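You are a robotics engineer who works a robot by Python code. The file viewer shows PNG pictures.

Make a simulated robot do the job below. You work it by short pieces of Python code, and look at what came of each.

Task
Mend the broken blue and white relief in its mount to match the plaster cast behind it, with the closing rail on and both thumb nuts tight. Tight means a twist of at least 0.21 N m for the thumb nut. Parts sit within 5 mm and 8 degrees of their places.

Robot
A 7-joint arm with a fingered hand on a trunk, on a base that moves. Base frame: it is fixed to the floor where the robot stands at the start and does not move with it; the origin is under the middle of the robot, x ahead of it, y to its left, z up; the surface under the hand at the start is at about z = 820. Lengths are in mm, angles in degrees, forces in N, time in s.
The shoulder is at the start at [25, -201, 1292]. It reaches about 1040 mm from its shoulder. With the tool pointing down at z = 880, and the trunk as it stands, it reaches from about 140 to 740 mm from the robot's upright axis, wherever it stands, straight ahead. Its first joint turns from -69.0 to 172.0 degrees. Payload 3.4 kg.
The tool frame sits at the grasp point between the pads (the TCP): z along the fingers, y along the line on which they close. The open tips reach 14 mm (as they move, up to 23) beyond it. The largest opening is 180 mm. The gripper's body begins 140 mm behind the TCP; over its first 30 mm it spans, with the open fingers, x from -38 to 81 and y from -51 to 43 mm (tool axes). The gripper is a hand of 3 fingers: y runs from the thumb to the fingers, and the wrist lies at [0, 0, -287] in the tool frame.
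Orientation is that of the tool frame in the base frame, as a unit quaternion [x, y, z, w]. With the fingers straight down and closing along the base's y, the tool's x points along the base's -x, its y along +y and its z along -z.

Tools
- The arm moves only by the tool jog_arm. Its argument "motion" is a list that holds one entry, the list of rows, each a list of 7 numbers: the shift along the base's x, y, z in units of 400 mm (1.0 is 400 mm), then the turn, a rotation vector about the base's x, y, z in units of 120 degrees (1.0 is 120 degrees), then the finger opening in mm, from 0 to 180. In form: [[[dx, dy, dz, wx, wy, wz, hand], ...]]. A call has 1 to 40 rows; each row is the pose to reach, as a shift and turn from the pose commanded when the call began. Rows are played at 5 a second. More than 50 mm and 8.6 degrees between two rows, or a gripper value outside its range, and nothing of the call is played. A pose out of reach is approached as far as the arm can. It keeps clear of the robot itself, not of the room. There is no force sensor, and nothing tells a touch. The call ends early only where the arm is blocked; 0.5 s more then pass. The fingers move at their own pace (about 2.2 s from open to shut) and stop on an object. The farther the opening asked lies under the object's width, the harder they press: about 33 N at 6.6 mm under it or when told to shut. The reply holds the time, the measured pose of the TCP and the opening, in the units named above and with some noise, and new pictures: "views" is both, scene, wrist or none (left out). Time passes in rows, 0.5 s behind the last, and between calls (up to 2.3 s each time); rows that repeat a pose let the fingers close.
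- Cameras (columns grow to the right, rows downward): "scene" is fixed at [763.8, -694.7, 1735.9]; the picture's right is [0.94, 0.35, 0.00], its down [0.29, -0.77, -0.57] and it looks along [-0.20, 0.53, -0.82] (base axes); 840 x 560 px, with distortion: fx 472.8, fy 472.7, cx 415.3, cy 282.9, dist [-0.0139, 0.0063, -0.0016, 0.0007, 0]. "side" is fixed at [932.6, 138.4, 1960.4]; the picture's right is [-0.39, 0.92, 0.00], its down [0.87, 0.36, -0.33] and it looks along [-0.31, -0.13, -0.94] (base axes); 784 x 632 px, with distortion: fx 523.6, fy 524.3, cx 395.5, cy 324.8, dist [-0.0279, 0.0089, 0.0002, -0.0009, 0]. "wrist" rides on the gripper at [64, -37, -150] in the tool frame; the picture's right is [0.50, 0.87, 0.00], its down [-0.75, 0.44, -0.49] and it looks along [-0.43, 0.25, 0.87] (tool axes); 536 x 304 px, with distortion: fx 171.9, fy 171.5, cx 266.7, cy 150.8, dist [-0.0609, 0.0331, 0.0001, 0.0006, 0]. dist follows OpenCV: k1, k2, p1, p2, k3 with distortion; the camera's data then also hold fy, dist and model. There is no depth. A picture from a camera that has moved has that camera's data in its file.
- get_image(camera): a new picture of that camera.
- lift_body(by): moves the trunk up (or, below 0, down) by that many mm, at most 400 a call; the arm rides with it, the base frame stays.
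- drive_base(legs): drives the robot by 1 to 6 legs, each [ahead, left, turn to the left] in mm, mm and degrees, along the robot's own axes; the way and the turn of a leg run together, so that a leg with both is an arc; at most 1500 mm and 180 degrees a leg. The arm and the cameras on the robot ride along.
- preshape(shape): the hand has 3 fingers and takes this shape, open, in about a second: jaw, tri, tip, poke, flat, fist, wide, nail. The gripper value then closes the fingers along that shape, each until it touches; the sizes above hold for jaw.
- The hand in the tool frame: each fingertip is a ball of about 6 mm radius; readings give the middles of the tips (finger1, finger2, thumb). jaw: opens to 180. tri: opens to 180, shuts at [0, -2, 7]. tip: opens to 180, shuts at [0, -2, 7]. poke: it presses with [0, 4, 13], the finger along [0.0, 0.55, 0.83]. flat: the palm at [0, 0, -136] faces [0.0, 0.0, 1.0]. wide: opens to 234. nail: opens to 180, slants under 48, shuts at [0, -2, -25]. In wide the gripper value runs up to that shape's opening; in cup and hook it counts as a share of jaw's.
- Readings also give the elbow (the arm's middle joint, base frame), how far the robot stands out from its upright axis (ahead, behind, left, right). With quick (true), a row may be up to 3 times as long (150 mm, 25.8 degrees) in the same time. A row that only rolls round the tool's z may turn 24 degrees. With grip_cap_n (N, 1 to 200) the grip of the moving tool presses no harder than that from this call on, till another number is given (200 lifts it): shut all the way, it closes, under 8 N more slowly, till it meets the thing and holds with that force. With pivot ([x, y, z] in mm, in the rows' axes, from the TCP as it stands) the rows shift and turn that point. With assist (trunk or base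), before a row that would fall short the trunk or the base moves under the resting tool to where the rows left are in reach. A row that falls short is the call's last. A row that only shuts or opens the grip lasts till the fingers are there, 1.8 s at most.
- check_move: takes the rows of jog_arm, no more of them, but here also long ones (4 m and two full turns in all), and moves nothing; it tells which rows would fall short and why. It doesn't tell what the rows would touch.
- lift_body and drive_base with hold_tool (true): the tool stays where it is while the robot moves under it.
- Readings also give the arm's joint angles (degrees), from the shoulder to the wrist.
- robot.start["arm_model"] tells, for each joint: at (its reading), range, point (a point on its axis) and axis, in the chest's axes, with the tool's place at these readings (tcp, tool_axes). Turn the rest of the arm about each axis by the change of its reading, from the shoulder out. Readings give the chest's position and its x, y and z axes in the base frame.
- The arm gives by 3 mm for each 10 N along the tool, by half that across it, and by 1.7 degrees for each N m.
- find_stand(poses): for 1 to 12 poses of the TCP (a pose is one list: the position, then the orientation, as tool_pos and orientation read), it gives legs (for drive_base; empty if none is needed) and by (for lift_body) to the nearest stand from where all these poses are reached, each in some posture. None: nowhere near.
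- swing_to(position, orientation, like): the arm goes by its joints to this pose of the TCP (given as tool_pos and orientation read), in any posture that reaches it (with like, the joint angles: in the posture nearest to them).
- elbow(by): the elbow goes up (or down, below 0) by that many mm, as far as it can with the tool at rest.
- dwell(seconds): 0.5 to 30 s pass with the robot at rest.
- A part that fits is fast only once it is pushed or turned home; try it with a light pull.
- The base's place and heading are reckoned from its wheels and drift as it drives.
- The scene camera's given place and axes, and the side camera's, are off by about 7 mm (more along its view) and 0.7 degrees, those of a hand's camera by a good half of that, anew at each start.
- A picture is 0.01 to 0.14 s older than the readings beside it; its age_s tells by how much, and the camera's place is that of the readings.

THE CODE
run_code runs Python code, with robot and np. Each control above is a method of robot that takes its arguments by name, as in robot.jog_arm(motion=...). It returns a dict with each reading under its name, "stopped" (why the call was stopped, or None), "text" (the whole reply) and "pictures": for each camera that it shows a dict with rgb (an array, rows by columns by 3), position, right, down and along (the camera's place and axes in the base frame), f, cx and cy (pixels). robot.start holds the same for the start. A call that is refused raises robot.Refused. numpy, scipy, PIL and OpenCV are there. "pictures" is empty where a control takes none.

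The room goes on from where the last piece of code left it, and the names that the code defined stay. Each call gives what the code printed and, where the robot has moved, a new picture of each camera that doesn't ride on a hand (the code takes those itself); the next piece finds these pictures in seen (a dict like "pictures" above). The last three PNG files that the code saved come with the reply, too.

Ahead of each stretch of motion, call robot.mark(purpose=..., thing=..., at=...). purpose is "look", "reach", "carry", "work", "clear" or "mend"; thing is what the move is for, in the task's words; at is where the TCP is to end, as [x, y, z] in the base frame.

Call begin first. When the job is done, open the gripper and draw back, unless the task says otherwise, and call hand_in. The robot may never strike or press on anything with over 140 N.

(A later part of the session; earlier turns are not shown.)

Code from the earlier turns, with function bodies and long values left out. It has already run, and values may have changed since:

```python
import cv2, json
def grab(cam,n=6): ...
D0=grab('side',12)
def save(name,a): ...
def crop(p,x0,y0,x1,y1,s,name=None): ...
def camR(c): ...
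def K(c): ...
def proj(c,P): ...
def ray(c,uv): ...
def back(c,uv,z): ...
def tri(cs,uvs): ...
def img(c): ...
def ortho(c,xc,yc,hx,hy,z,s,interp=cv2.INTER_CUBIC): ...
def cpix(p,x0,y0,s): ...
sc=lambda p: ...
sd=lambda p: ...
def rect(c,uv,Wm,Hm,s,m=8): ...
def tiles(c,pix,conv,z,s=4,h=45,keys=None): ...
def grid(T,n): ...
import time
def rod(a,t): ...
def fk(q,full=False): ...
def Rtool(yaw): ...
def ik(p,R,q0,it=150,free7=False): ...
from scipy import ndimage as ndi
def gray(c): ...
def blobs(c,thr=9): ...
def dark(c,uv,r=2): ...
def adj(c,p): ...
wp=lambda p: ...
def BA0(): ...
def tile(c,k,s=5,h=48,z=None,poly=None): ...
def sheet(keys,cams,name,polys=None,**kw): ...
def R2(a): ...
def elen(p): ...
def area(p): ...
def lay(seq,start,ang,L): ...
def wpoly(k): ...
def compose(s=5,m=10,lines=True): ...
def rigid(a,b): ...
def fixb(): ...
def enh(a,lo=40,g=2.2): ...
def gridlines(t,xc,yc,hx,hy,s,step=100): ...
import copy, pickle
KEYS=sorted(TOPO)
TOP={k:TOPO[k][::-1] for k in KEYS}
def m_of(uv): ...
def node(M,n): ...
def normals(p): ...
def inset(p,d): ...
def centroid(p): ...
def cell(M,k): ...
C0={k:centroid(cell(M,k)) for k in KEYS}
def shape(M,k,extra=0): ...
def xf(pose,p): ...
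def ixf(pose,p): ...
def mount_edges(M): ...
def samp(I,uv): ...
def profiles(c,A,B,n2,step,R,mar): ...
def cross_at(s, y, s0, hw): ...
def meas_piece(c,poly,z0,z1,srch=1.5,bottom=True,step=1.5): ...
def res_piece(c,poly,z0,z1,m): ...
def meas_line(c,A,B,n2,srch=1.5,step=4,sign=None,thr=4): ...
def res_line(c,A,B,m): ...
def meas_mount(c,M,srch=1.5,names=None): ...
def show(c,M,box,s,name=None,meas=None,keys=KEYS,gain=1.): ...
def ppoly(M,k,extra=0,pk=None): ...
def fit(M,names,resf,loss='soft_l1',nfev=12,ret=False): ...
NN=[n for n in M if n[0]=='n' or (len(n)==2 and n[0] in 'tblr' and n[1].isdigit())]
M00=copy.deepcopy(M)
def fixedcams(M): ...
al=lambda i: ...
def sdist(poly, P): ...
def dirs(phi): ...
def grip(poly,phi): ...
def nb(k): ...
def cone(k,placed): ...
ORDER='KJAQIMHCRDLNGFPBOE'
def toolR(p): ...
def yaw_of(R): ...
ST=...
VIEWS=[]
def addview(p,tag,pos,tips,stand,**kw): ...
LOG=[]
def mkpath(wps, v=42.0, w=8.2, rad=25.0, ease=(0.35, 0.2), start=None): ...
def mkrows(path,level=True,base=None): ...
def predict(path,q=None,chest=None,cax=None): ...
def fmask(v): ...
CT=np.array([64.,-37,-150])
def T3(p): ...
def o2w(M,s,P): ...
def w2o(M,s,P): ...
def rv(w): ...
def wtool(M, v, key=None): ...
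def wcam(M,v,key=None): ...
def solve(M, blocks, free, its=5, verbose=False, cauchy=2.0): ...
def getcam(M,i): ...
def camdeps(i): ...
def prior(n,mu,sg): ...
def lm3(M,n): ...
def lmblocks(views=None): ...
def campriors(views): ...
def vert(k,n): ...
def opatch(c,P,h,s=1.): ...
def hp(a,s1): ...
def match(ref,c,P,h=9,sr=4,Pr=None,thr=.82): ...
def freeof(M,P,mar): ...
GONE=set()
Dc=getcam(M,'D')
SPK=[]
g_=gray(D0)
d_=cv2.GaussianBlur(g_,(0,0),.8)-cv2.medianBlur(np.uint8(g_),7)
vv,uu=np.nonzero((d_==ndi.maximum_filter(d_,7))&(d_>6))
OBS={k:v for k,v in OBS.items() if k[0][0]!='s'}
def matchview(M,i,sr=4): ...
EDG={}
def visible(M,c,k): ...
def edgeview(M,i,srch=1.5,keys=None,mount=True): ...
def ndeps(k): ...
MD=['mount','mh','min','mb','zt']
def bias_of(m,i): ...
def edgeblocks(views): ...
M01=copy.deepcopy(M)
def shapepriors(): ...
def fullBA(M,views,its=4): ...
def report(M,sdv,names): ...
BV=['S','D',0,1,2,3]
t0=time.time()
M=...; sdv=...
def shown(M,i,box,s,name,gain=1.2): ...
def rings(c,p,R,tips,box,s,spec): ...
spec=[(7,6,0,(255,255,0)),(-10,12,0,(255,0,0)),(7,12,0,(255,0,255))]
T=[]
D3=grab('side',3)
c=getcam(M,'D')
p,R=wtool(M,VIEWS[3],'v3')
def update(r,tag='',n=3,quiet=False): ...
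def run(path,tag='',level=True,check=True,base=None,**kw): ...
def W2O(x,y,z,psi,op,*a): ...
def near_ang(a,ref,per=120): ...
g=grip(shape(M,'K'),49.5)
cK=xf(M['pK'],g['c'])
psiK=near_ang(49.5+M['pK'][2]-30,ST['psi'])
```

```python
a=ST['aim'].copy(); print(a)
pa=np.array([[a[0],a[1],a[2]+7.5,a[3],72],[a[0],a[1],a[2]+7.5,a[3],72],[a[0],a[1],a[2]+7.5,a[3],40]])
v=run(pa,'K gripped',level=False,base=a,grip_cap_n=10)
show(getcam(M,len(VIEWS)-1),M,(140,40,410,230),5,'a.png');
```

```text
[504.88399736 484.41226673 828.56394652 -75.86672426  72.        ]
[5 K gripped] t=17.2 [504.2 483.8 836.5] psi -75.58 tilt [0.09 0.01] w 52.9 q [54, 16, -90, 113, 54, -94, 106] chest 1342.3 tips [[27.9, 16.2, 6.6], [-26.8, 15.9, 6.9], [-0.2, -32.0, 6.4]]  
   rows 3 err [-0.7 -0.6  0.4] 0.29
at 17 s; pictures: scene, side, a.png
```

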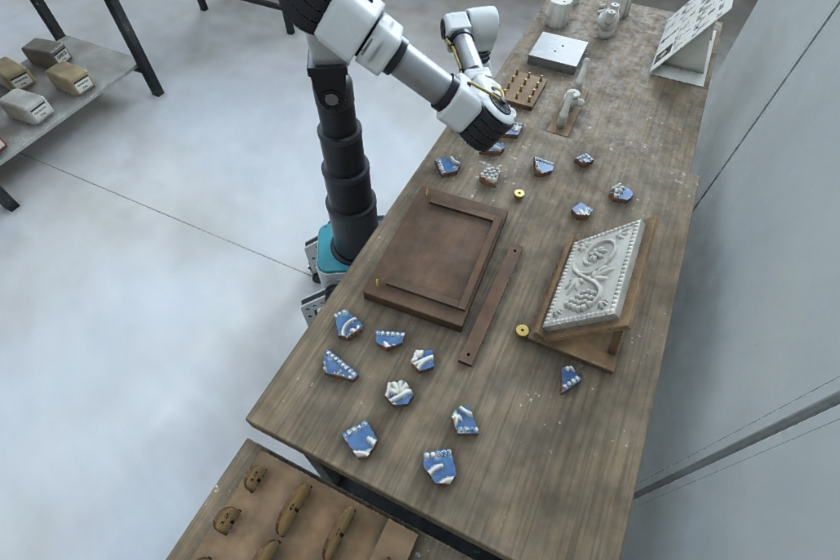

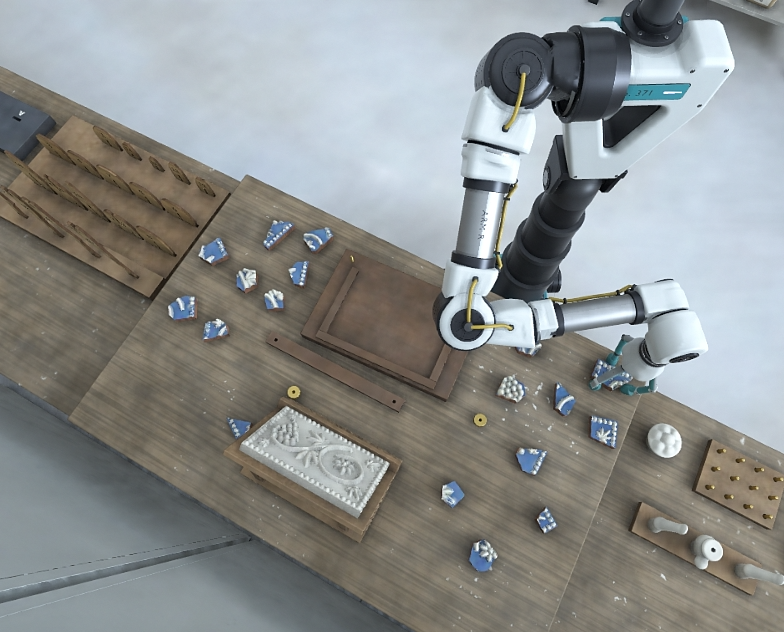

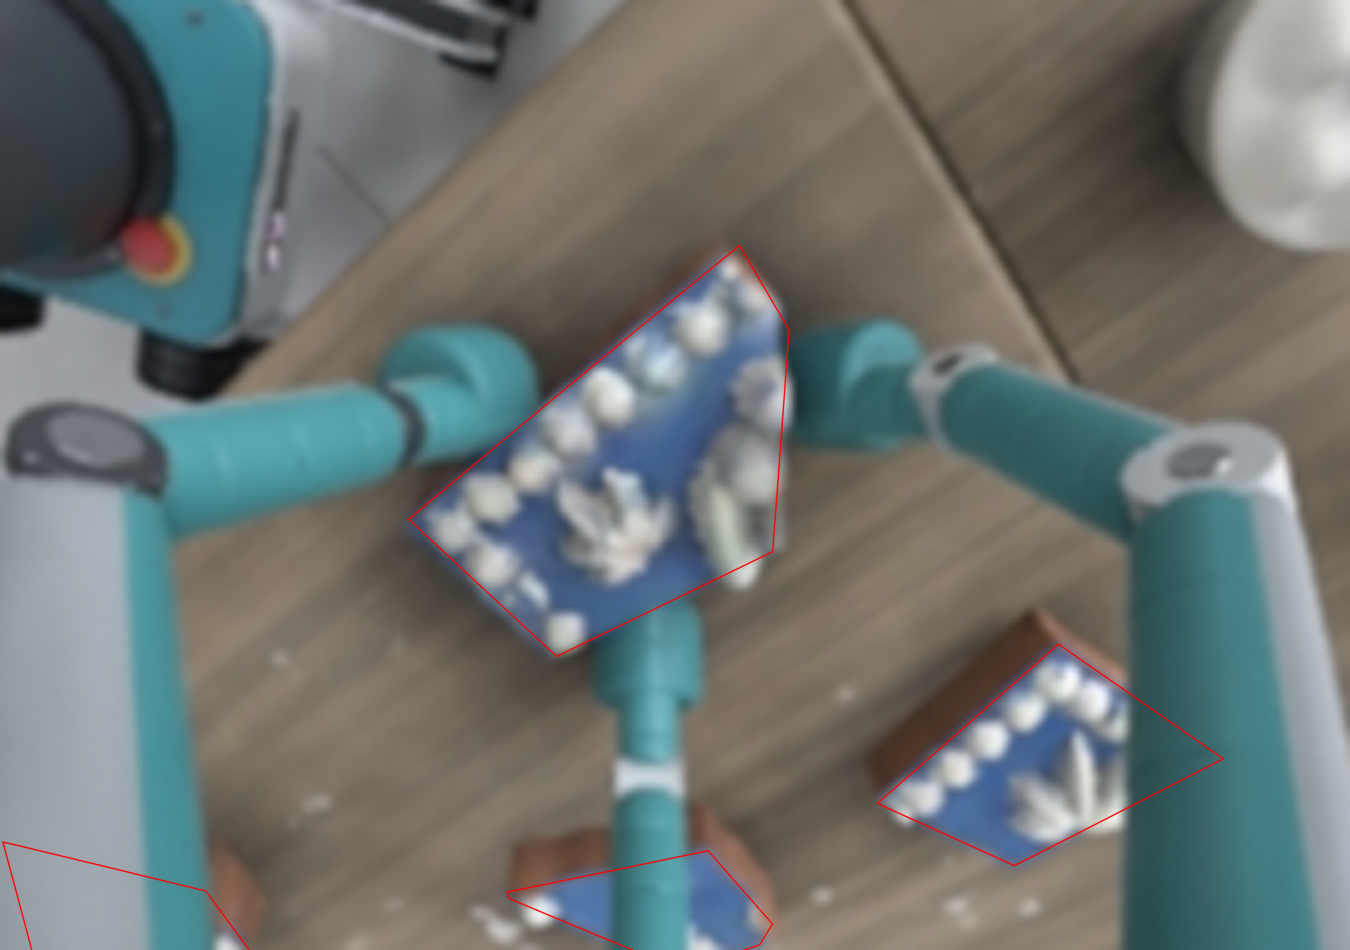

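```python
def meas_piece(c,poly,z0,z1,srch=1.5,bottom=True,step=1.5,skip=()):
    hw=c.get('hw',1.5); out=[]; N=normals(poly); wrist='stand' in c; ref=None
    if wrist:
        I=img(c); mk=np.zeros(I.shape[:2],np.uint8); cv2.fillPoly(mk,[np.int32(np.clip(proj(c,np.c_[poly,np.full(len(poly),z1)]),-2000,2000))],1)
        b=(I[...,2]-I[...,0])[(mk>0)&(c['mask']==0)]; b=b[b>45]
        if len(b)>12: ref=np.percentile(b,75)
    for i in range(len(poly)):
        if i in skip: continue
        a,b=poly[i],poly[(i+1)%len(poly)]
        for lv,z in((1,z1),(0,z0)):
            if lv==0 and not bottom: continue
            r=profiles(c,np.r_[a,z],np.r_[b,z],N[i],step,hw+srch+.5,hw*1.1)
            if r is None: continue
            t,P,uv,nn,s,pr,ok=r
            side=((proj(c,np.c_[P[:,:2],np.full(len(P),z0)])-proj(c,np.c_[P[:,:2],np.full(len(P),z1)]))*nn).sum(1)
            for j in np.nonzero(ok)[0]:
                p=pr[j]
                if lv==1: y=p[:,2]-p[:,0]
                else:
                    if side[j]<2*hw-.3: continue
                    y=255*(p[:,0]-p[:,1])/(p[:,0]+p[:,1]+20)
                g=-np.gradient(ndi.gaussian_filter1d(y,2)); g[np.abs(s)>srch]=-9; cr=cross_at(s,y,s[g.argmax()],hw)
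                if cr is None: continue
                s0,ia,ob=cr; near=np.abs(s-s0)<=hw+.2
                if lv==1:
                    if ob>8: continue
                    if not(ia<50 or p[near,0].max()>165 or np.interp(s0-hw,s,p[:,0])>np.interp(s0-hw,s,p[:,2])*.74): out.append((i,lv,t[j],*(uv[j]+s0*nn[j]),*nn[j],1.))
                    elif ref is not None and ob<-12:
                        pk=np.where(near,y,-99).argmax()
                        if y[pk]<ob+.66*(ref-ob): continue
                        lev=(ref+ob)/2; q=np.nonzero((s>s[pk])&(y<lev))[0]
                        if len(q)==0: continue
                        q=q[0]; s1=s[q]-.25*(lev-y[q])/(y[q-1]-y[q])
                        if np.interp(s1,s,p[:,1])>150 or p[s>=s1,1].max()>165: continue
                        out.append((i,lv,t[j],*(uv[j]+s1*nn[j]),*nn[j],.6))
                else:
                    if ia-ob<17 or ob<0: continue
                    out.append((i,lv,t[j],*(uv[j]+s0*nn[j]),*nn[j],.5))
    return np.array(out).reshape(-1,8)
_sp=shapepriors
def shapepriors(): return _sp()+[prior('zt',[820.],.3)]
BV=['S','D',0,1,2,3,4]
for rep in range(2):
    print([(i,matchview(M,i) if i!='D' else 0,edgeview(M,i,1.5)) for i in BV])
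    M,sdv=fullBA(M,BV,3)
report(M,sdv,['W','st1','v2','v3','v4','zt','th','hz','bias','size','gap','mount','mh','min','mb','pK'])
shown(M,4,(140,40,410,230),5,'a.png',1.)
# ---- planner (mount frame)
RCAP,OCAP=11.5,5.5
PLACED={}   # shard -> pose in mount frame
def rectp(x0,x1,y0,y1): return np.array([(x0,y0),(x1,y0),(x1,y1),(x0,y1)],float)
def obstacles(placed):
    L,W,t=M['min']; O=[rectp(0,t,-W-t,t),rectp(-L,0,0,t),rectp(-L,0,-W-t,-W),rectp(-190,-180,24,34),rectp(-190,-180,-W-34,-W-24)]
    return O+[xf(p,shape(M,k)) for k,p in placed.items()]
def clear_pts(O,P): return np.min([sdist(o,P)[0] for o in O],0)
def clear_poly(O,p): return min(min(sdist(o,p)[0].min(),sdist(p,o)[0].min()) for o in O)
def nominal(k): return np.r_[C0[k]+[0,-(M['min'][1]-M['size'][1])/2],0]
def plan_push(k,placed,al,dist,goal=None,verbose=False,pose0=None):
    goal=nominal(k) if goal is None else goal; O=obstacles(placed); P=xf(goal,shape(M,k)); c=centroid(P); d=R2(al)@[1,0]; l=R2(al)@[0,1]
    ls=np.arange(-40,40.1,1.); Q=c+ls[:,None]*l-d*90
    for _ in range(40): D,n,e,cv_=sdist(P,Q); Q=Q+d*np.clip(D-RCAP,-5,8)[:,None]
    D,n,e,cv_=sdist(P,Q); ang=np.degrees(np.arctan2(-(n@l),-(n@d))); cl=np.min([clear_pts(O,Q-d*s) for s in np.linspace(-1.5,dist+5,6)],0)-RCAP
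    ok=(np.abs(D-RCAP)<.05)&(np.abs(ang)<52)&(cl>1.5)&(cv_>2); lc=(Q-n*RCAP-c)@l; best=None
    for i in np.nonzero(ok&(lc<-3))[0]:
        for j in np.nonzero(ok&(lc>3))[0]:
            u=Q[j]-Q[i]; s=np.linalg.norm(u)
            if s<25 or s>60: continue
            b=np.array([-u[1],u[0]])/s; b=b if b@d<0 else -b; q3=(Q[i]+Q[j])/2+b*s*.866; c3=min(clear_pts(O,q3-d*np.array([-1.5,dist/2,dist+5])[:,None]).min()-RCAP,20)
            if c3<2.5: continue
            m=min(-lc[i],lc[j]); span=0 if ang[i]>-8 and ang[j]<8 else (max(0,-ang[i]-8)+max(0,ang[j]-8))
            sc_=min(m,13)*1.5-.06*max(0,max(abs(ang[i]),abs(ang[j]))-20)**1.4-span*.2+min(cl[i],cl[j],c3,5)*1.2+min(cv_[i],cv_[j],5)*.8-.08*s
            if best is None or sc_>best['score']:
                cen=(Q[i]+Q[j]+q3)/3; best=dict(score=sc_,cen=cen,r=s/np.sqrt(3)-OCAP,phi=np.degrees(np.arctan2(b[1],b[0])),caps=np.array([Q[i],Q[j],q3]),ang=(ang[i],ang[j]),lc=(lc[i],lc[j]),cl=min(cl[i],cl[j],c3),d=d,al=al,edges=(e[i],e[j]))
    return best
def plan(k,placed,phis=None,als=None):
    O=obstacles(placed); sh=shape(M,k); goal=nominal(k); lo,hi,_=cone(k,list(placed)); out=[]
    G=[g for g in (grip(sh,p) for p in (np.arange(0,120,1.5) if phis is None else phis)) if g['ok'] and g['cv'].min()>3.5 and np.abs(g['ang']).max()<33]
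    mg=min(14,(hi-lo)/2-1)
    for al in (np.linspace(lo+mg,hi-mg,max(2,int((hi-lo-2*mg)/6)+1)) if als is None else als):
        d=R2(al)@[1,0]; ds=np.arange(8,70,1.); okp=np.array([clear_poly(O,xf(goal,sh)-d*s)>3.0 for s in ds]); bg=None
        for g in G:
            caps=goal[:2]+g['c']+(g['r']+2+OCAP)*dirs(g['phi']); cl=clear_pts(O,(caps[None]-ds[:,None,None]*d).reshape(-1,2)).reshape(-1,3).min(1)-RCAP
            w=np.nonzero(okp&(cl>2))[0]
            if len(w)==0: continue
            s=-.25*ds[w[0]]-.35*max(0,np.abs(g['ang']).max()-12)+min(g['cv'].min(),8)*1.2
            if bg is None or s>bg[0]: bg=(s,g,ds[w[0]])
        if bg is None: continue
        pu=plan_push(k,placed,al,bg[2])
        if pu: out.append(dict(score=bg[0]+pu['score']-.12*abs(al-(lo+hi)/2),g=bg[1],dist=bg[2],pu=pu,al=al,k=k))
    return max(out,key=lambda o:o['score']) if out else None
def drawplan(pl,placed,s=2.):
    t=np.full((int(275*s),int(330*s),3),255,np.uint8); f=lambda p:np.int32(np.stack([(40-np.asarray(p)[...,1])*s,(25-np.asarray(p)[...,0])*s],-1)*16)
    for o in obstacles(placed): cv2.fillPoly(t,[f(o)],(170,170,190),cv2.LINE_AA,4); cv2.polylines(t,[f(o)],True,(60,60,60),1,cv2.LINE_AA,4)
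    k=pl['k'];g=pl['g'];P=xf(nominal(k),shape(M,k)); off=-pl['pu']['d']*pl['dist']
    cv2.polylines(t,[f(P)],True,(0,150,0),1,cv2.LINE_AA,4); cv2.polylines(t,[f(P+off)],True,(0,0,255),1,cv2.LINE_AA,4)
    for q in nominal(k)[:2]+off+g['c']+(g['r']+2+OCAP)*dirs(g['phi']): cv2.circle(t,tuple(f(q)),int(RCAP*s*16),(0,0,255),1,cv2.LINE_AA,4)
    for q in pl['pu']['caps']: cv2.circle(t,tuple(f(q)),int(RCAP*s*16),(255,0,0),1,cv2.LINE_AA,4)
    cv2.putText(t,k,(5,22),0,.8,(0,0,0),2); return t
def pinfo(pl): g=pl['g'];pu=pl['pu']; print(pl['k'],'al %.0f dist %.0f'%(pl['al'],pl['dist']),'grip phi %.0f r %.1f ang %.0f cv %.1f'%(g['phi'],g['r'],np.abs(g['ang']).max(),g['cv'].min()),'push r %.1f phi %.0f'%(pu['r'],pu['phi']),np.round(pu['ang']),np.round(pu['lc']),'cl %.1f'%pu['cl'])
```

```text
[('S', 73, (349, 145)), ('D', 0, (344, 197)), (0, 6, (54, 46)), (1, 12, (36, 133)), (2, 35, (70, 164)), (3, 22, (77, 0)), (4, 23, (87, 0))]
0 2880 0.569 3.404
1 2880 0.509 0.133
2 2880 0.509 0.029
[('S', 73, (352, 143)), ('D', 0, (345, 197)), (0, 6, (56, 46)), (1, 12, (37, 134)), (2, 35, (70, 164)), (3, 22, (76, 0)), (4, 22, (87, 0))]
0 2883 0.515 0.668
1 2883 0.515 0.187
2 2883 0.515 0.085
W [-2.76 -1.23 -2.47  0.03 -0.01 -0.47] +- [0.77 0.73 0.55 0.04 0.05 0.11]
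st1 [-0.1  -3.61  0.27] +- [1.01 0.91 0.08]
v2 [ 0.4   0.04 -0.15  0.02  0.02 -0.05] +- [0.28 0.3  0.27 0.04 0.05 0.04]
v3 [-0.41 -0.23  0.04  0.02  0.   -0.01] +- [0.28 0.29 0.29 0.05 0.05 0.05]
v4 [ 0.19  0.02  0.28 -0.03  0.    0.03] +- [0.28 0.29 0.28 0.05 0.05 0.05]
zt [819.94] +- [0.3]
th [16.21] +- [0.1]
hz [17.23 11.71] +- [0.42 0.37]
bias [ 0.06 -0.03  0.06] +- [0.04 0.04 0.05]
size [168.94 250.5 ] +- [0.67 0.81]
gap [0.34] +- [0.12]
mount [668.89 105.94  -1.79] +- [0.67 0.61 0.1 ]
mh [28.46  9.74] +- [0.22 0.19]
min [170.76 250.58  17.06] +- [0.4  0.37 0.19]
mb [  23.69 -212.86   54.77 -305.33] +- [0.19 0.32 0.22 0.41]
pK [499.45 477.55 -94.94] +- [1.32 0.87 0.21]
at 17 s; pictures: a.png
```

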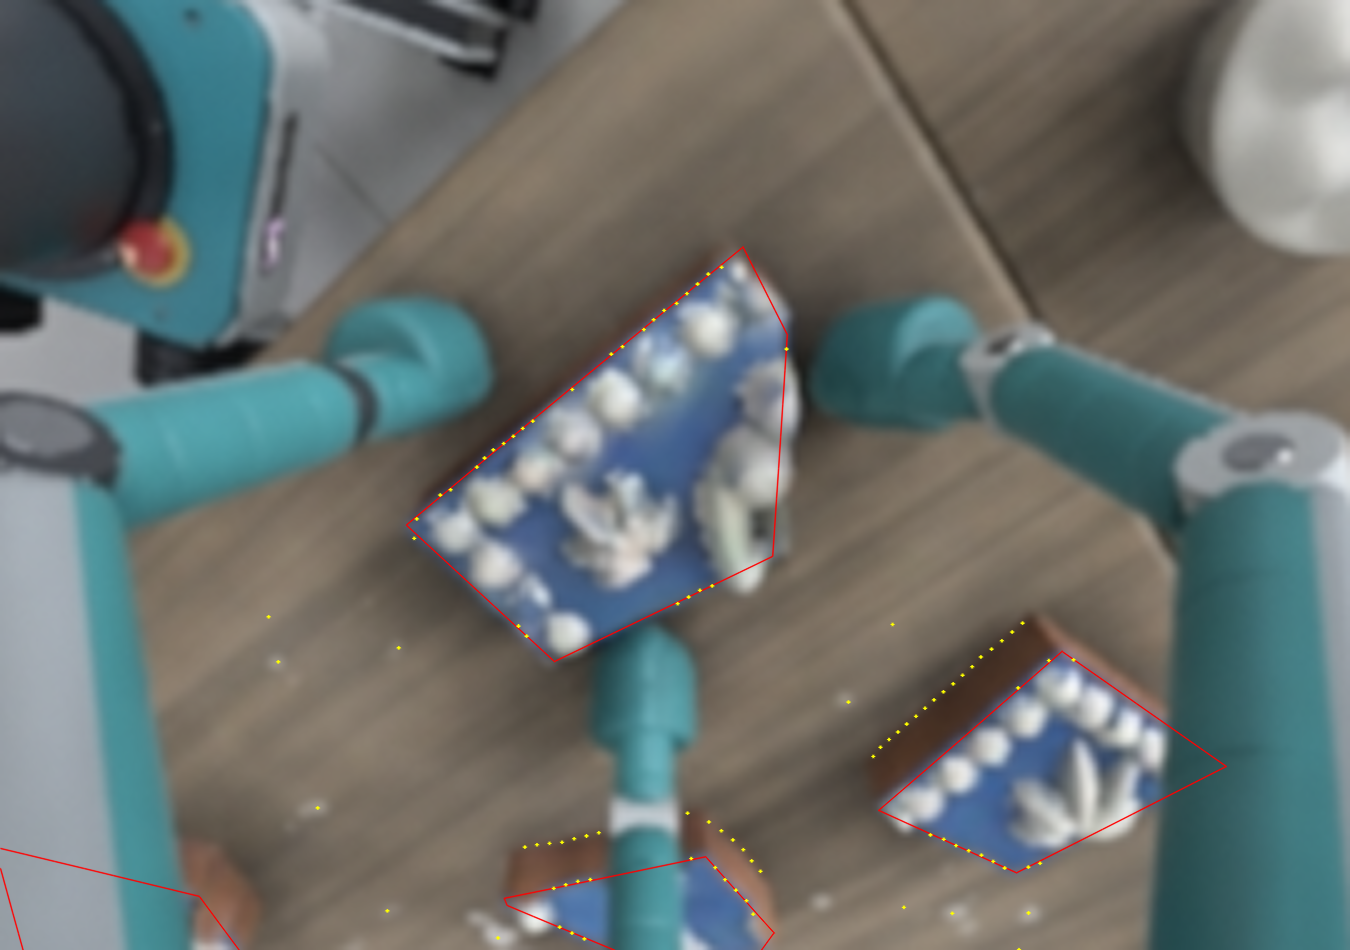

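```python
t0=time.time(); PL={};T=[]
for i,k in enumerate(ORDER):
    placed={j:nominal(j) for j in ORDER[:i]}; pl=plan(k,placed,phis=[49.5] if k=='K' else None); PL[k]=pl
    if pl: pinfo(pl); T.append(drawplan(pl,placed,1.6))
    else: print(k,'NO PLAN')
print(time.time()-t0); save('b.png',grid(T[:9],3)); save('c.png',grid(T[9:],3))
```

```text
K al -70 dist 28 grip phi 50 r 34.4 ang 31 cv 15.3 push r 16.5 phi 105 [ 31. -30.] [-13.  13.] cl 19.2
J al -30 dist 36 grip phi 18 r 34.9 ang 18 cv 8.0 push r 9.0 phi 147 [-3. -3.] [-13.  12.] cl 20.0
A al -44 dist 37 grip phi 96 r 33.9 ang 24 cv 6.6 push r 17.7 phi 116 [ 19. -39.] [-13.  14.] cl 20.0
Q al 51 dist 33 grip phi 62 r 25.5 ang 28 cv 6.0 push r 17.0 phi -126 [ 45. -35.] [-12.  12.] cl 4.9
I al 21 dist 69 grip phi 108 r 21.8 ang 12 cv 11.4 push r 17.2 phi -153 [ 25. -50.] [-9. 16.] cl 2.1
M al -7 dist 47 grip phi 60 r 27.6 ang 23 cv 10.7 push r 15.6 phi -171 [ 30. -24.] [-12.  12.] cl 4.8
H al 9 dist 62 grip phi 46 r 28.2 ang 33 cv 8.1 push r 10.3 phi -161 [10. 10.] [-13.  14.] cl 6.2
C al 14 dist 27 grip phi 33 r 30.7 ang 14 cv 14.2 push r 18.3 phi 180 [ 29. -28.] [-15.  14.] cl 14.1
R al 44 dist 28 grip phi 39 r 32.5 ang 16 cv 7.7 push r 9.5 phi -136 [-1. -1.] [-13.  13.] cl 20.0
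D al 43 dist 27 grip phi 32 r 31.1 ang 12 cv 8.6 push r 15.3 phi -137 [ 37. -13.] [-13.  13.] cl 9.3
L al 10 dist 34 grip phi 68 r 34.3 ang 20 cv 5.5 push r 11.9 phi -164 [ 46. -23.] [-9.  9.] cl 9.9
N al 14 dist 46 grip phi 86 r 34.5 ang 26 cv 8.3 push r 10.6 phi 180 [-14. -14.] [-14.  13.] cl 9.8
G al 43 dist 27 grip phi 39 r 35.8 ang 21 cv 7.5 push r 18.3 phi -143 [ 35. -43.] [-13.  13.] cl 20.0
F al 50 dist 50 grip phi 104 r 28.6 ang 15 cv 7.5 push r 16.4 phi -129 [ 44. -21.] [-13.  13.] cl 7.3
P al 18 dist 47 grip phi 92 r 27.0 ang 19 cv 9.6 push r 18.7 phi -162 [ 32. -51.] [-14.  13.] cl 5.0
B al -20 dist 65 grip phi 26 r 27.1 ang 31 cv 19.3 push r 23.9 phi 126 [ 20. -44.] [-17.  13.] cl 4.1
O al -7 dist 46 grip phi 48 r 29.3 ang 12 cv 15.1 push r 10.2 phi 180 [7. 7.] [-14.  13.] cl 14.8
E al -0 dist 34 grip phi 33 r 27.5 ang 27 cv 7.8 push r 9.5 phi 180 [0. 0.] [-13.  13.] cl 10.2
83.59633278846741
at 17 s; pictures: b.png, c.png
```

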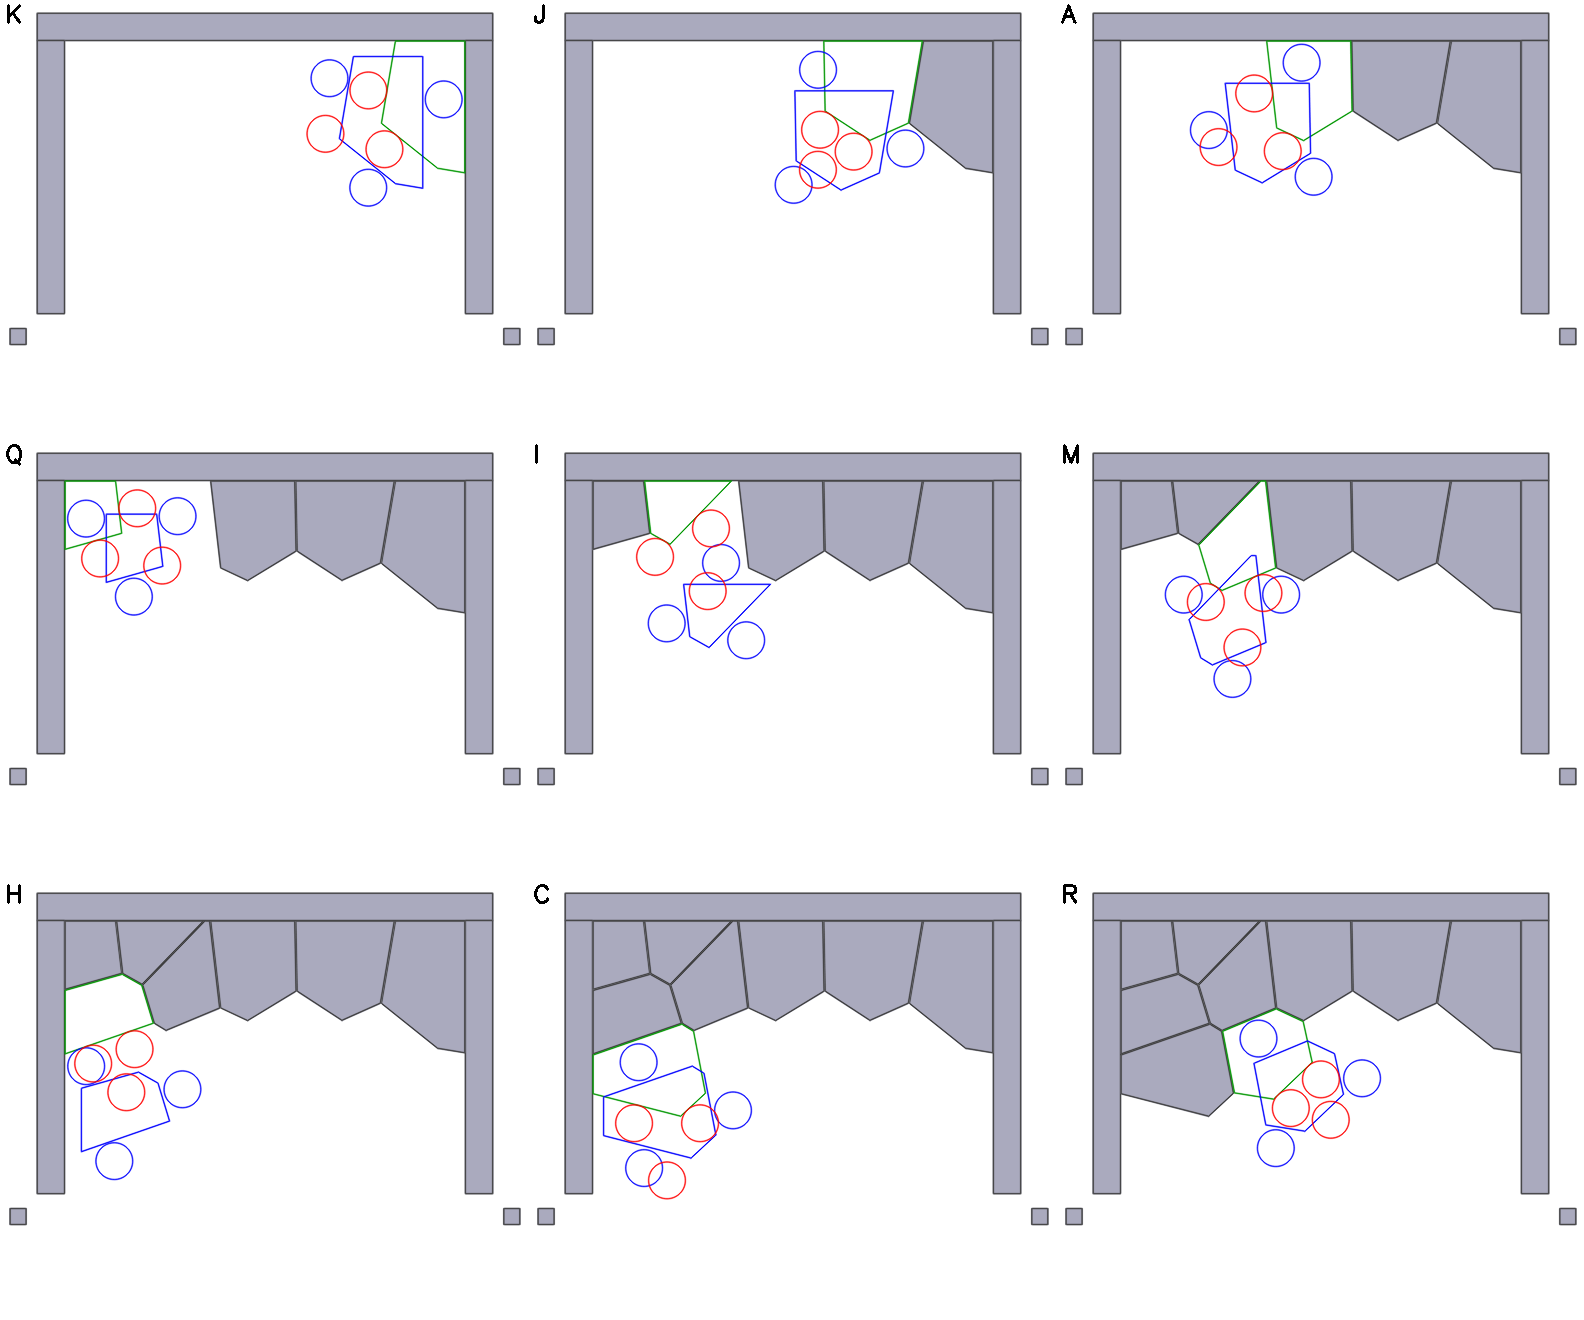

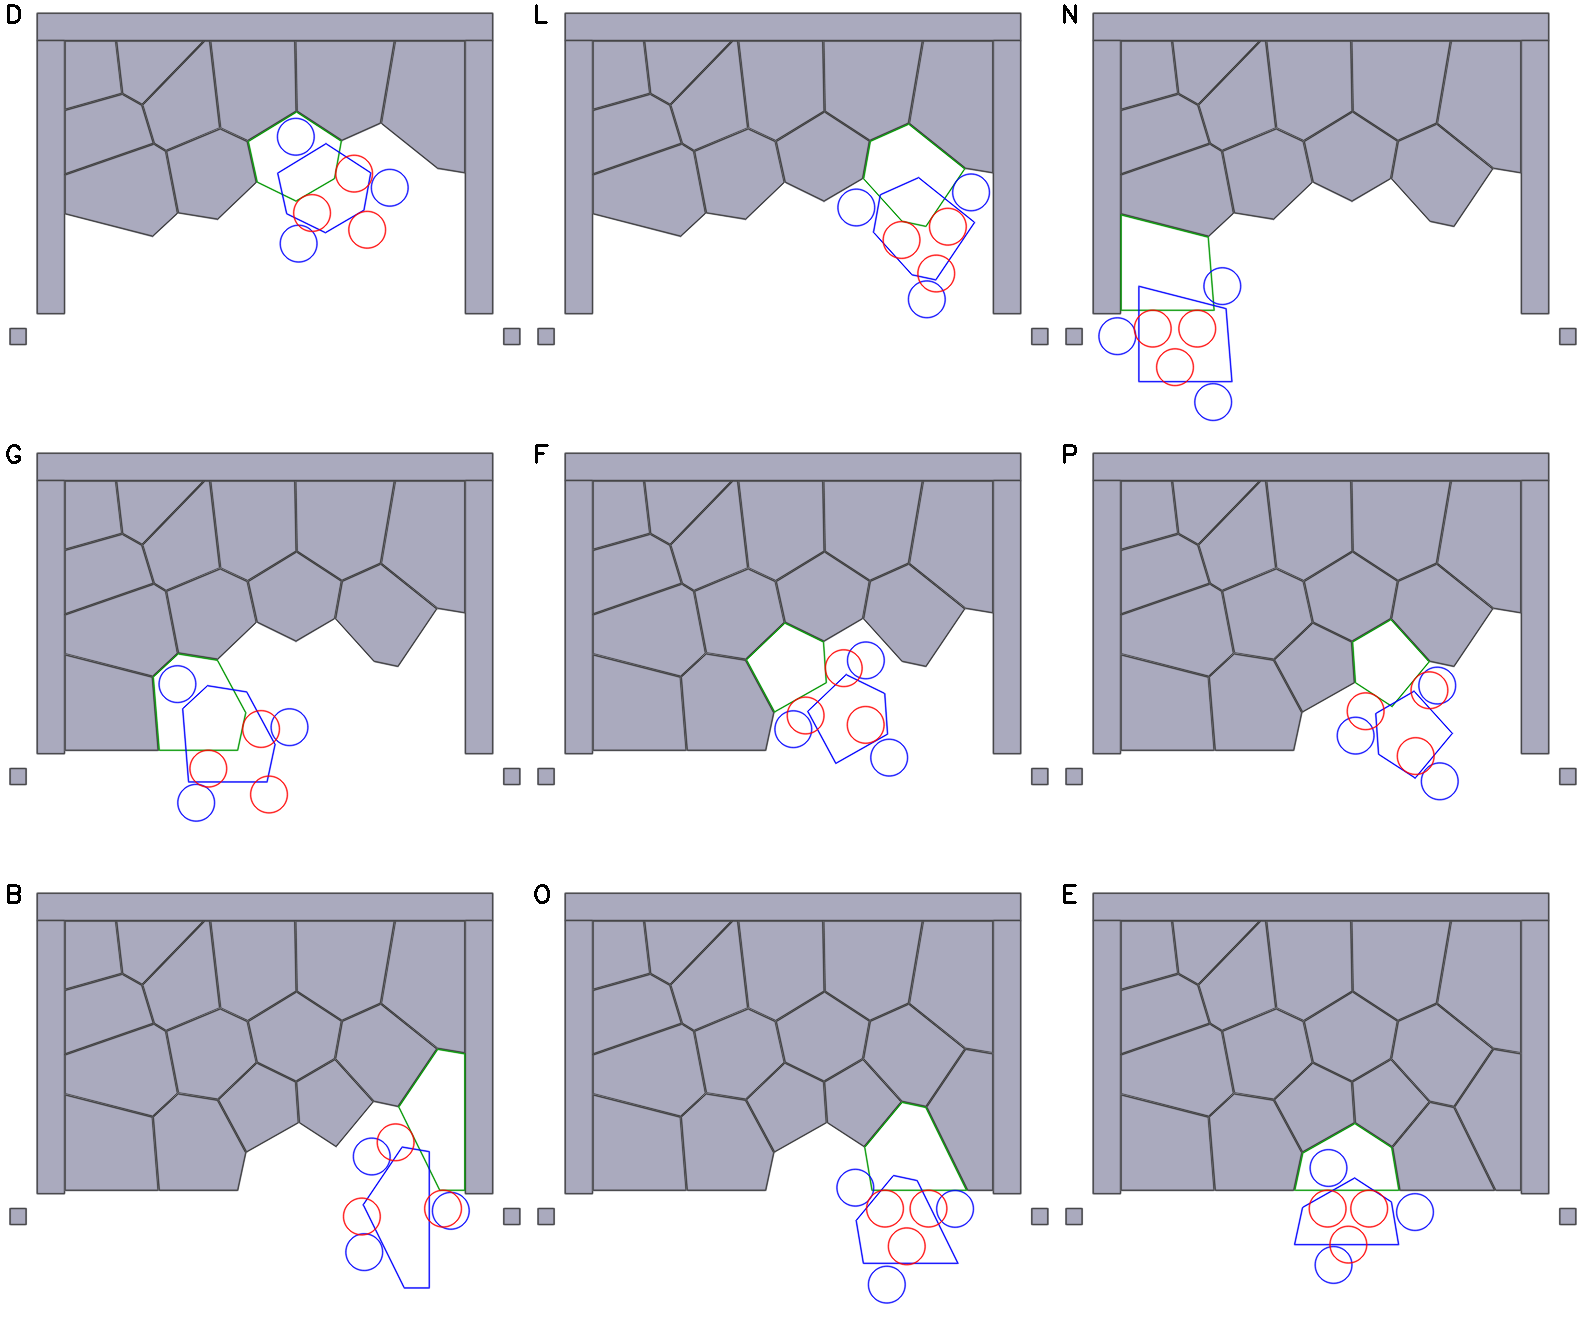

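```python
ORDER='KJQIAMHCRDLNGFBPOE'
def cmp(a,b): return np.r_[xf(a,b[:2]),a[2]+b[2]]
def inv(a): return np.r_[-a[:2]@R2(a[2]),-a[2]]
def cur(): return len(VIEWS)-1
def tool2(i=None):
    i=cur() if i is None else i; p,R=wtool(M,VIEWS[i],'v%d'%i); return np.r_[p[:2],yaw_of(R)],p[2]
def fitpiece(cams,k,pose,z0,sg=(2.5,2.5,3.),bottom=True,skip=(),srch=(3.5,2,1.5),quiet=False):
    sh=shape(M,k); z1=z0+M['th'][0]; p0=np.array(pose,float); m={'p':p0.copy()}; sd_=np.array(sg,float)
    for s in srch:
        ms=[meas_piece(c,xf(m['p'],sh),z0,z1,srch=s if 'stand' in c else min(s,1.5),bottom=bottom,step=1.5,skip=skip) for c in cams]
        B=[(['p'],(lambda mm,c=c,e=e:(res_piece(c,xf(mm['p'],sh),z0,z1,e)+.06*e[:,1])*e[:,7]/.5),True) for c,e in zip(cams,ms) if len(e)]
        m,sv=solve(m,B+[prior('p',p0,sg)],['p'],6); sd_=sv['p']
    if not quiet: print('   fit',k,'n',[np.bincount(e[:,0].astype(int),minlength=len(sh)).tolist() for e in ms],'d',(m['p']-p0).round(2),'sd',sd_.round(2))
    ST['ms']=ms; return m['p'],sd_
def draw(c,polys,center,half,s,name=None,pts=None,mount=True,gain=1.1,z=None):
    uv=proj(c,center); x0=int(np.clip(uv[0]-half[0],0,img(c).shape[1]-2*half[0])); y0=int(np.clip(uv[1]-half[1],0,img(c).shape[0]-2*half[1]))
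    t=np.clip(crop(c,x0,y0,x0+2*half[0],y0+2*half[1],s)*gain,0,255).astype(np.uint8).copy(); f=lambda uv:np.int32((((uv-[x0,y0])+.5)*s-.5)*16)
    def line(A,B,col):
        P=A+(B-A)*np.linspace(0,1,8)[:,None]
        if ((P-c['position'])@c['along']).min()>20 and np.abs(proj(c,P)).max()<3000: cv2.polylines(t,[f(proj(c,P))],False,col,1,cv2.LINE_AA,4)
    for p,z1,col in polys:
        for i in range(len(p)): line(np.r_[p[i],z1],np.r_[p[(i+1)%len(p)],z1],col)
    if mount:
        for nm,(A,B,n2,h) in mount_edges(M).items():
            if nm[-1]=='t': line(A,B,(0,255,0))
    for uv in (pts if pts is not None else []): cv2.circle(t,tuple(f(uv)),20,(255,255,0),-1,cv2.LINE_AA,4)
    if name: save(name,t)
    return t
def ZF(): return M['zt'][0]+M['mh'][0]
GH=16.5  # TCP over the surface when gripping
HOLD={}
def gripped(k,z0=None):
    i=cur(); z0=M['zt'][0] if z0 is None else z0; p,_=fitpiece([getcam(M,i)],k,M['p'+k],z0); t,z=tool2(); HOLD.update(k=k,rel=cmp(inv(t),p),dz=z-z0); GONE.add(k); return p
def held(k,name=None):
    t,z=tool2(); c=getcam(M,cur()); p,_=fitpiece([c],k,cmp(t,HOLD['rel']),z-HOLD['dz'],bottom=False,sg=(1,1,1.5)); HOLD['rel']=cmp(inv(t),p); return p,z-HOLD['dz']
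def tool_for(k,pose_m,psi_ref):
    t=cmp(cmp(M['mount'],pose_m),inv(HOLD['rel'])); t[2]=near_ang(t[2],psi_ref,360); return t
def droppose(pl): return nominal(pl['k'])-np.r_[pl['pu']['d']*pl['dist'],0]
gripped('K'); print(HOLD)
pl=PL['K']; t=tool_for('K',droppose(pl),ST['psi']+92); print(t); t0_,z0_=tool2()
pa=mkpath([W2O(t0_[0],t0_[1],895,t0_[2]+(ST['psi']-near_ang(ST['psi'],t0_[2],360)),40,22),W2O(620,240,915,(ST['psi']+t[2])/2,40),W2O(t[0],t[1],897,t[2],40)],rad=60)
print(len(pa),predict(pa).round()[::4])
robot.mark(purpose='carry',thing='relief shard K to the mount',at=[float(x) for x in W2O(t[0],t[1],ZF()+GH,0,0)[:3]])
v=run(pa,'K over mount'); p,z=held('K')
draw(getcam(M,cur()),[(xf(p,shape(M,'K')),z+M['th'][0],(255,0,0))],np.r_[p[:2],z],(268,152),3,'a.png');
```

```text
fit K n [[0, 21, 1, 2, 0]] d [-0.4  -0.5   0.63] sd [0.19 0.89 0.36]
{'k': 'K', 'rel': array([  2.00507909,  -3.36409597, -19.00620262]), 'dz': np.float64(16.525526317486538)}
[612.15599682 -90.31750889  17.21442443]
20 [[ 54.  17. -90. 114.  54. -94. 106.   0.]
 [ 59.  27. -86. 126.  61. -97.  95.   0.]
 [ 62.  52. -87. 136.  64. -89.  56.   0.]
 [ 60.  78. -90. 142.  62. -77.  15.   0.]
 [ 56. 101. -94. 141.  63. -62. -29.   0.]]
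[6 K over mount] t=21.7 [610.  -86.6 896.7] psi 16.81 tilt [-0.13  0.08] w 52.9 q [56, 107, -96, 138, 65, -58, -44] chest 1344.6 tips [[27.8, 13.8, 6.9], [-26.9, 14.8, 6.5], [0.0, -32.5, 6.6]]  
   rows 20 err [-1.8  0.4 -0.3] -0.13
   fit K n [[0, 16, 11, 4, 0]] d [ 1.08 -1.19  0.73] sd [0.29 0.23 0.48]
at 22 s; pictures: scene, side, a.png
```

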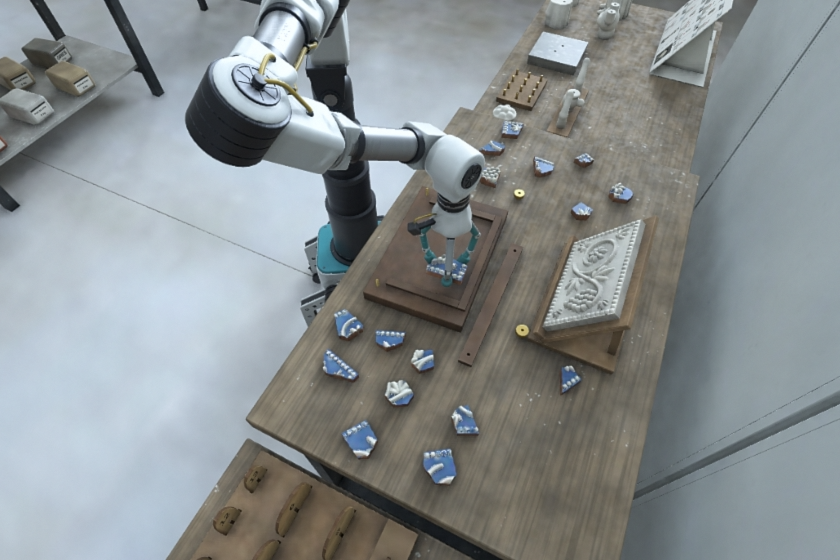

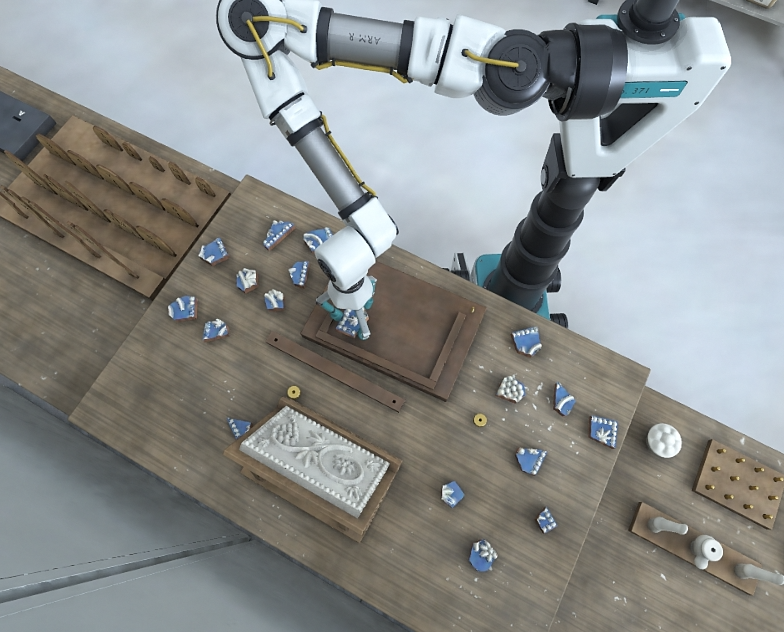

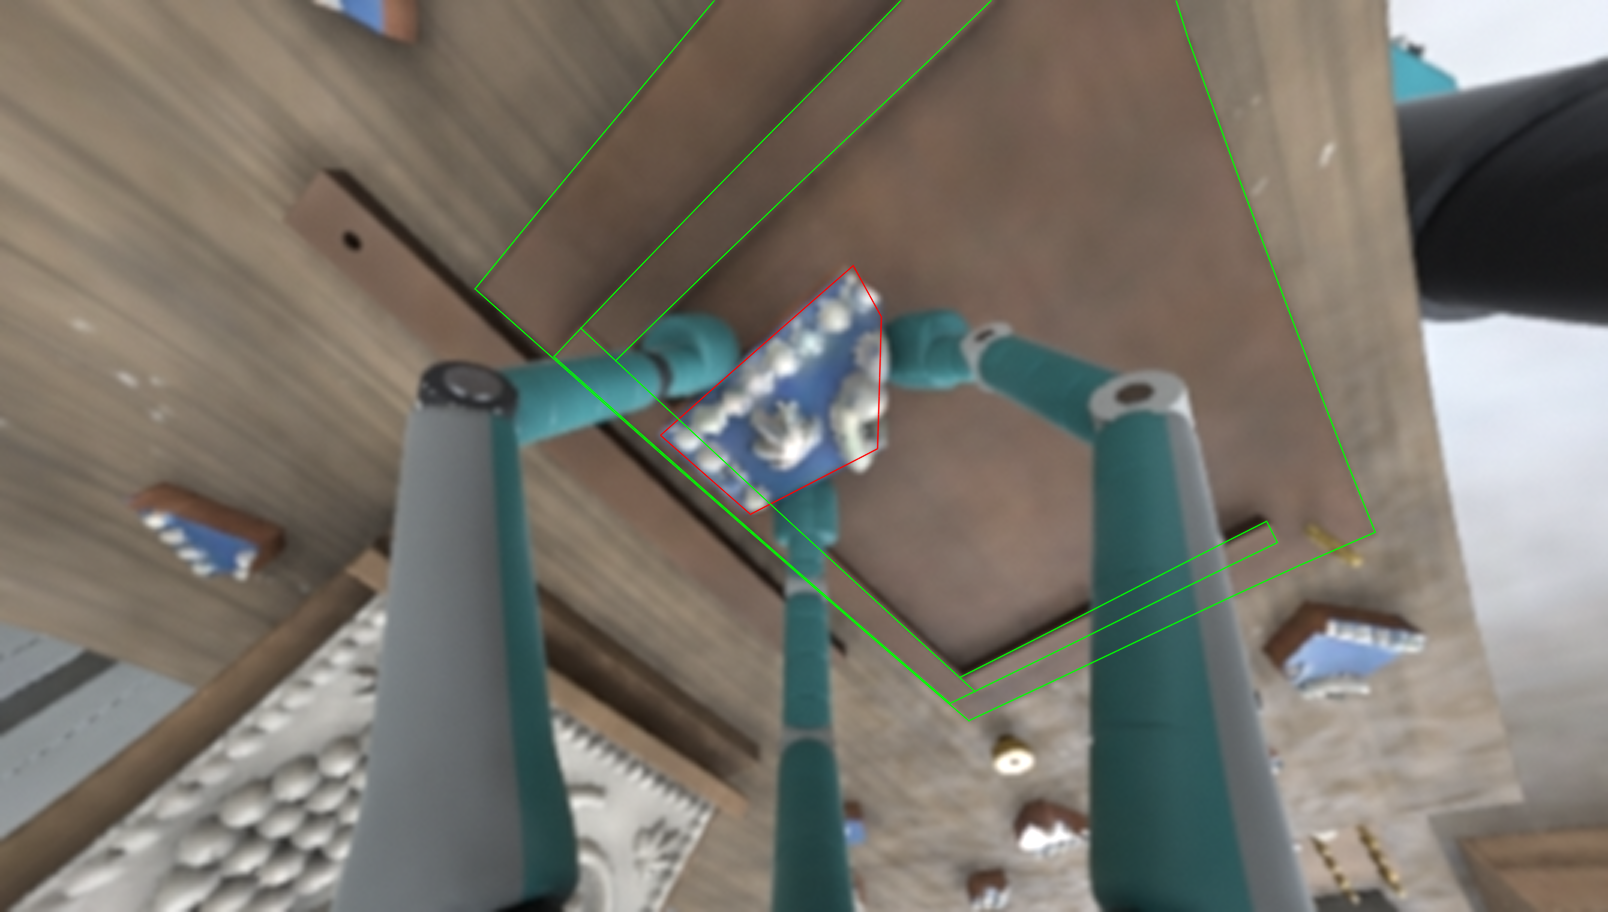

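```python
def maskpoly(v,c,poly,z0,z1,d=3):
    P=np.vstack([np.c_[poly,np.full(len(poly),z)] for z in(z0,z1)]); 
    if ((P-c['position'])@c['along']).min()<15: return
    h=cv2.convexHull(np.int32(np.clip(proj(c,P),-2000,2000))); m=np.zeros_like(v['mask']); cv2.fillPoly(m,[h],1); return cv2.dilate(m,np.ones((2*d+1,2*d+1)))
def addBA(i,occl=()):
    v=VIEWS[i]; m0=v['mask']; c=getcam(M,i); m=m0.copy()
    for poly,z0,z1 in occl:
        q=maskpoly(v,c,poly,z0,z1)
        if q is not None: m|=q
    v['mask']=m; n=matchview(M,i); e=edgeview(M,i,2.,keys=[k for k in KEYS if k not in v.get('gone',())])
    for nm in('holeL','holeR','nutL','nutR'):
        if nm in v.get('gone',()): continue
        P=lm3(M,nm); d=P-c['position']; uv=proj(c,P)
        if d@c['along']>50 and -d[2]/np.linalg.norm(d)>.5 and 8<uv[0]<528 and 8<uv[1]<296 and m[int(uv[1])-6:int(uv[1])+7,int(uv[0])-6:int(uv[0])+7].max()==0:
            r=max(2,int(round(4.5*172/(d@c['along'])))); u=dark(v,dark(v,uv,r),r)
            if np.linalg.norm(u-uv)<2.5: OBS[nm,i]=(u,.5)
    v['mask']=m0
    if i not in BV: BV.append(i)
    return n,e
def occl_placed(): return [(xf(cmp(M['mount'],p),shape(M,k)),ZF(),ZF()+24) for k,p in PLACED.items()]
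print(addBA(6,[(xf(p,shape(M,'K')),z,z+24)])); M,sdv=fullBA(M,BV,2); report(M,sdv,['W','st1','v6','mount','mh','min'])
p,z=held('K'); t=tool_for('K',droppose(pl),ST['psi']); print(t,ixf(M['mount'],p[:2]))
def release_open(): return ST['width']+9
zt_=ZF()+HOLD['dz']; op=release_open()
pa=mkpath([W2O(t[0],t[1],zt_+8,t[2],40,16),W2O(t[0],t[1],zt_-.3,t[2],40,6)],rad=4); pa=np.vstack([pa,pa[-1],np.r_[pa[-1][:4],op]]); print(pa.round(1))
v=run(pa,'K set down'); 
p,_=fitpiece([getcam(M,cur())],'K',cmp(tool2()[0],HOLD['rel']),ZF(),bottom=False); FREE=cmp(inv(M['mount']),p); print(FREE-droppose(pl))
draw(getcam(M,cur()),[(xf(p,shape(M,'K')),ZF()+M['th'][0],(255,0,0))],np.r_[p[:2],ZF()],(130,95),5,'a.png');
```

```text
(5, (10, 219))
0 3130 0.582 0.622
1 3130 0.536 0.184
W [-2.29 -0.7  -2.33  0.07 -0.01 -0.38] +- [0.66 0.7  0.49 0.04 0.05 0.09]
st1 [ 0.58 -4.31  0.33] +- [0.8  0.73 0.08]
v6 [ 0.16 -0.27 -0.15 -0.08 -0.01  0.01] +- [0.33 0.33 0.23 0.04 0.05 0.04]
mount [668.92 105.78  -1.85] +- [0.65 0.58 0.09]
mh [28.85  9.43] +- [0.2  0.15]
min [170.7  250.77  17.18] +- [0.39 0.31 0.11]
   fit K n [[0, 16, 11, 4, 0]] d [-0.41  0.14 -0.17] sd [0.29 0.23 0.47]
[611.35126882 -89.41430913  16.60347791] [ -47.60233211 -202.0020551 ]
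[[610.1 -86.3 892.2  16.7  40. ]
 [610.2 -85.9 883.5  16.5  40. ]
 [610.3 -85.4 872.3  16.3  40. ]
 [610.3 -85.3 868.2  16.3  40. ]
 [610.3 -85.3 866.   16.3  40. ]
 [610.3 -85.3 865.   16.3  40. ]
 [610.3 -85.3 865.   16.3  40. ]
 [610.3 -85.3 865.   16.3  61.9]]
[7 K set down] t=24.2 [610.5 -86.3 864.2] psi 16.28 tilt [ 0.02 -0.11] w 62.5 q [54, 104, -99, 136, 60, -54, -40] chest 1344.6 tips [[30.9, 17.9, 7.0], [-32.5, 17.7, 6.9], [0.1, -37.6, 7.4]]  
   rows 8 err [ 0.2 -1.  -0.8] 0.0
   fit K n [[0, 14, 13, 4, 0]] d [ 1.76 -1.   -0.21] sd [0.27 0.17 0.35]
[ 2.05158423 -1.92759653 -0.20512011]
at 24 s; pictures: scene, side, a.png
```

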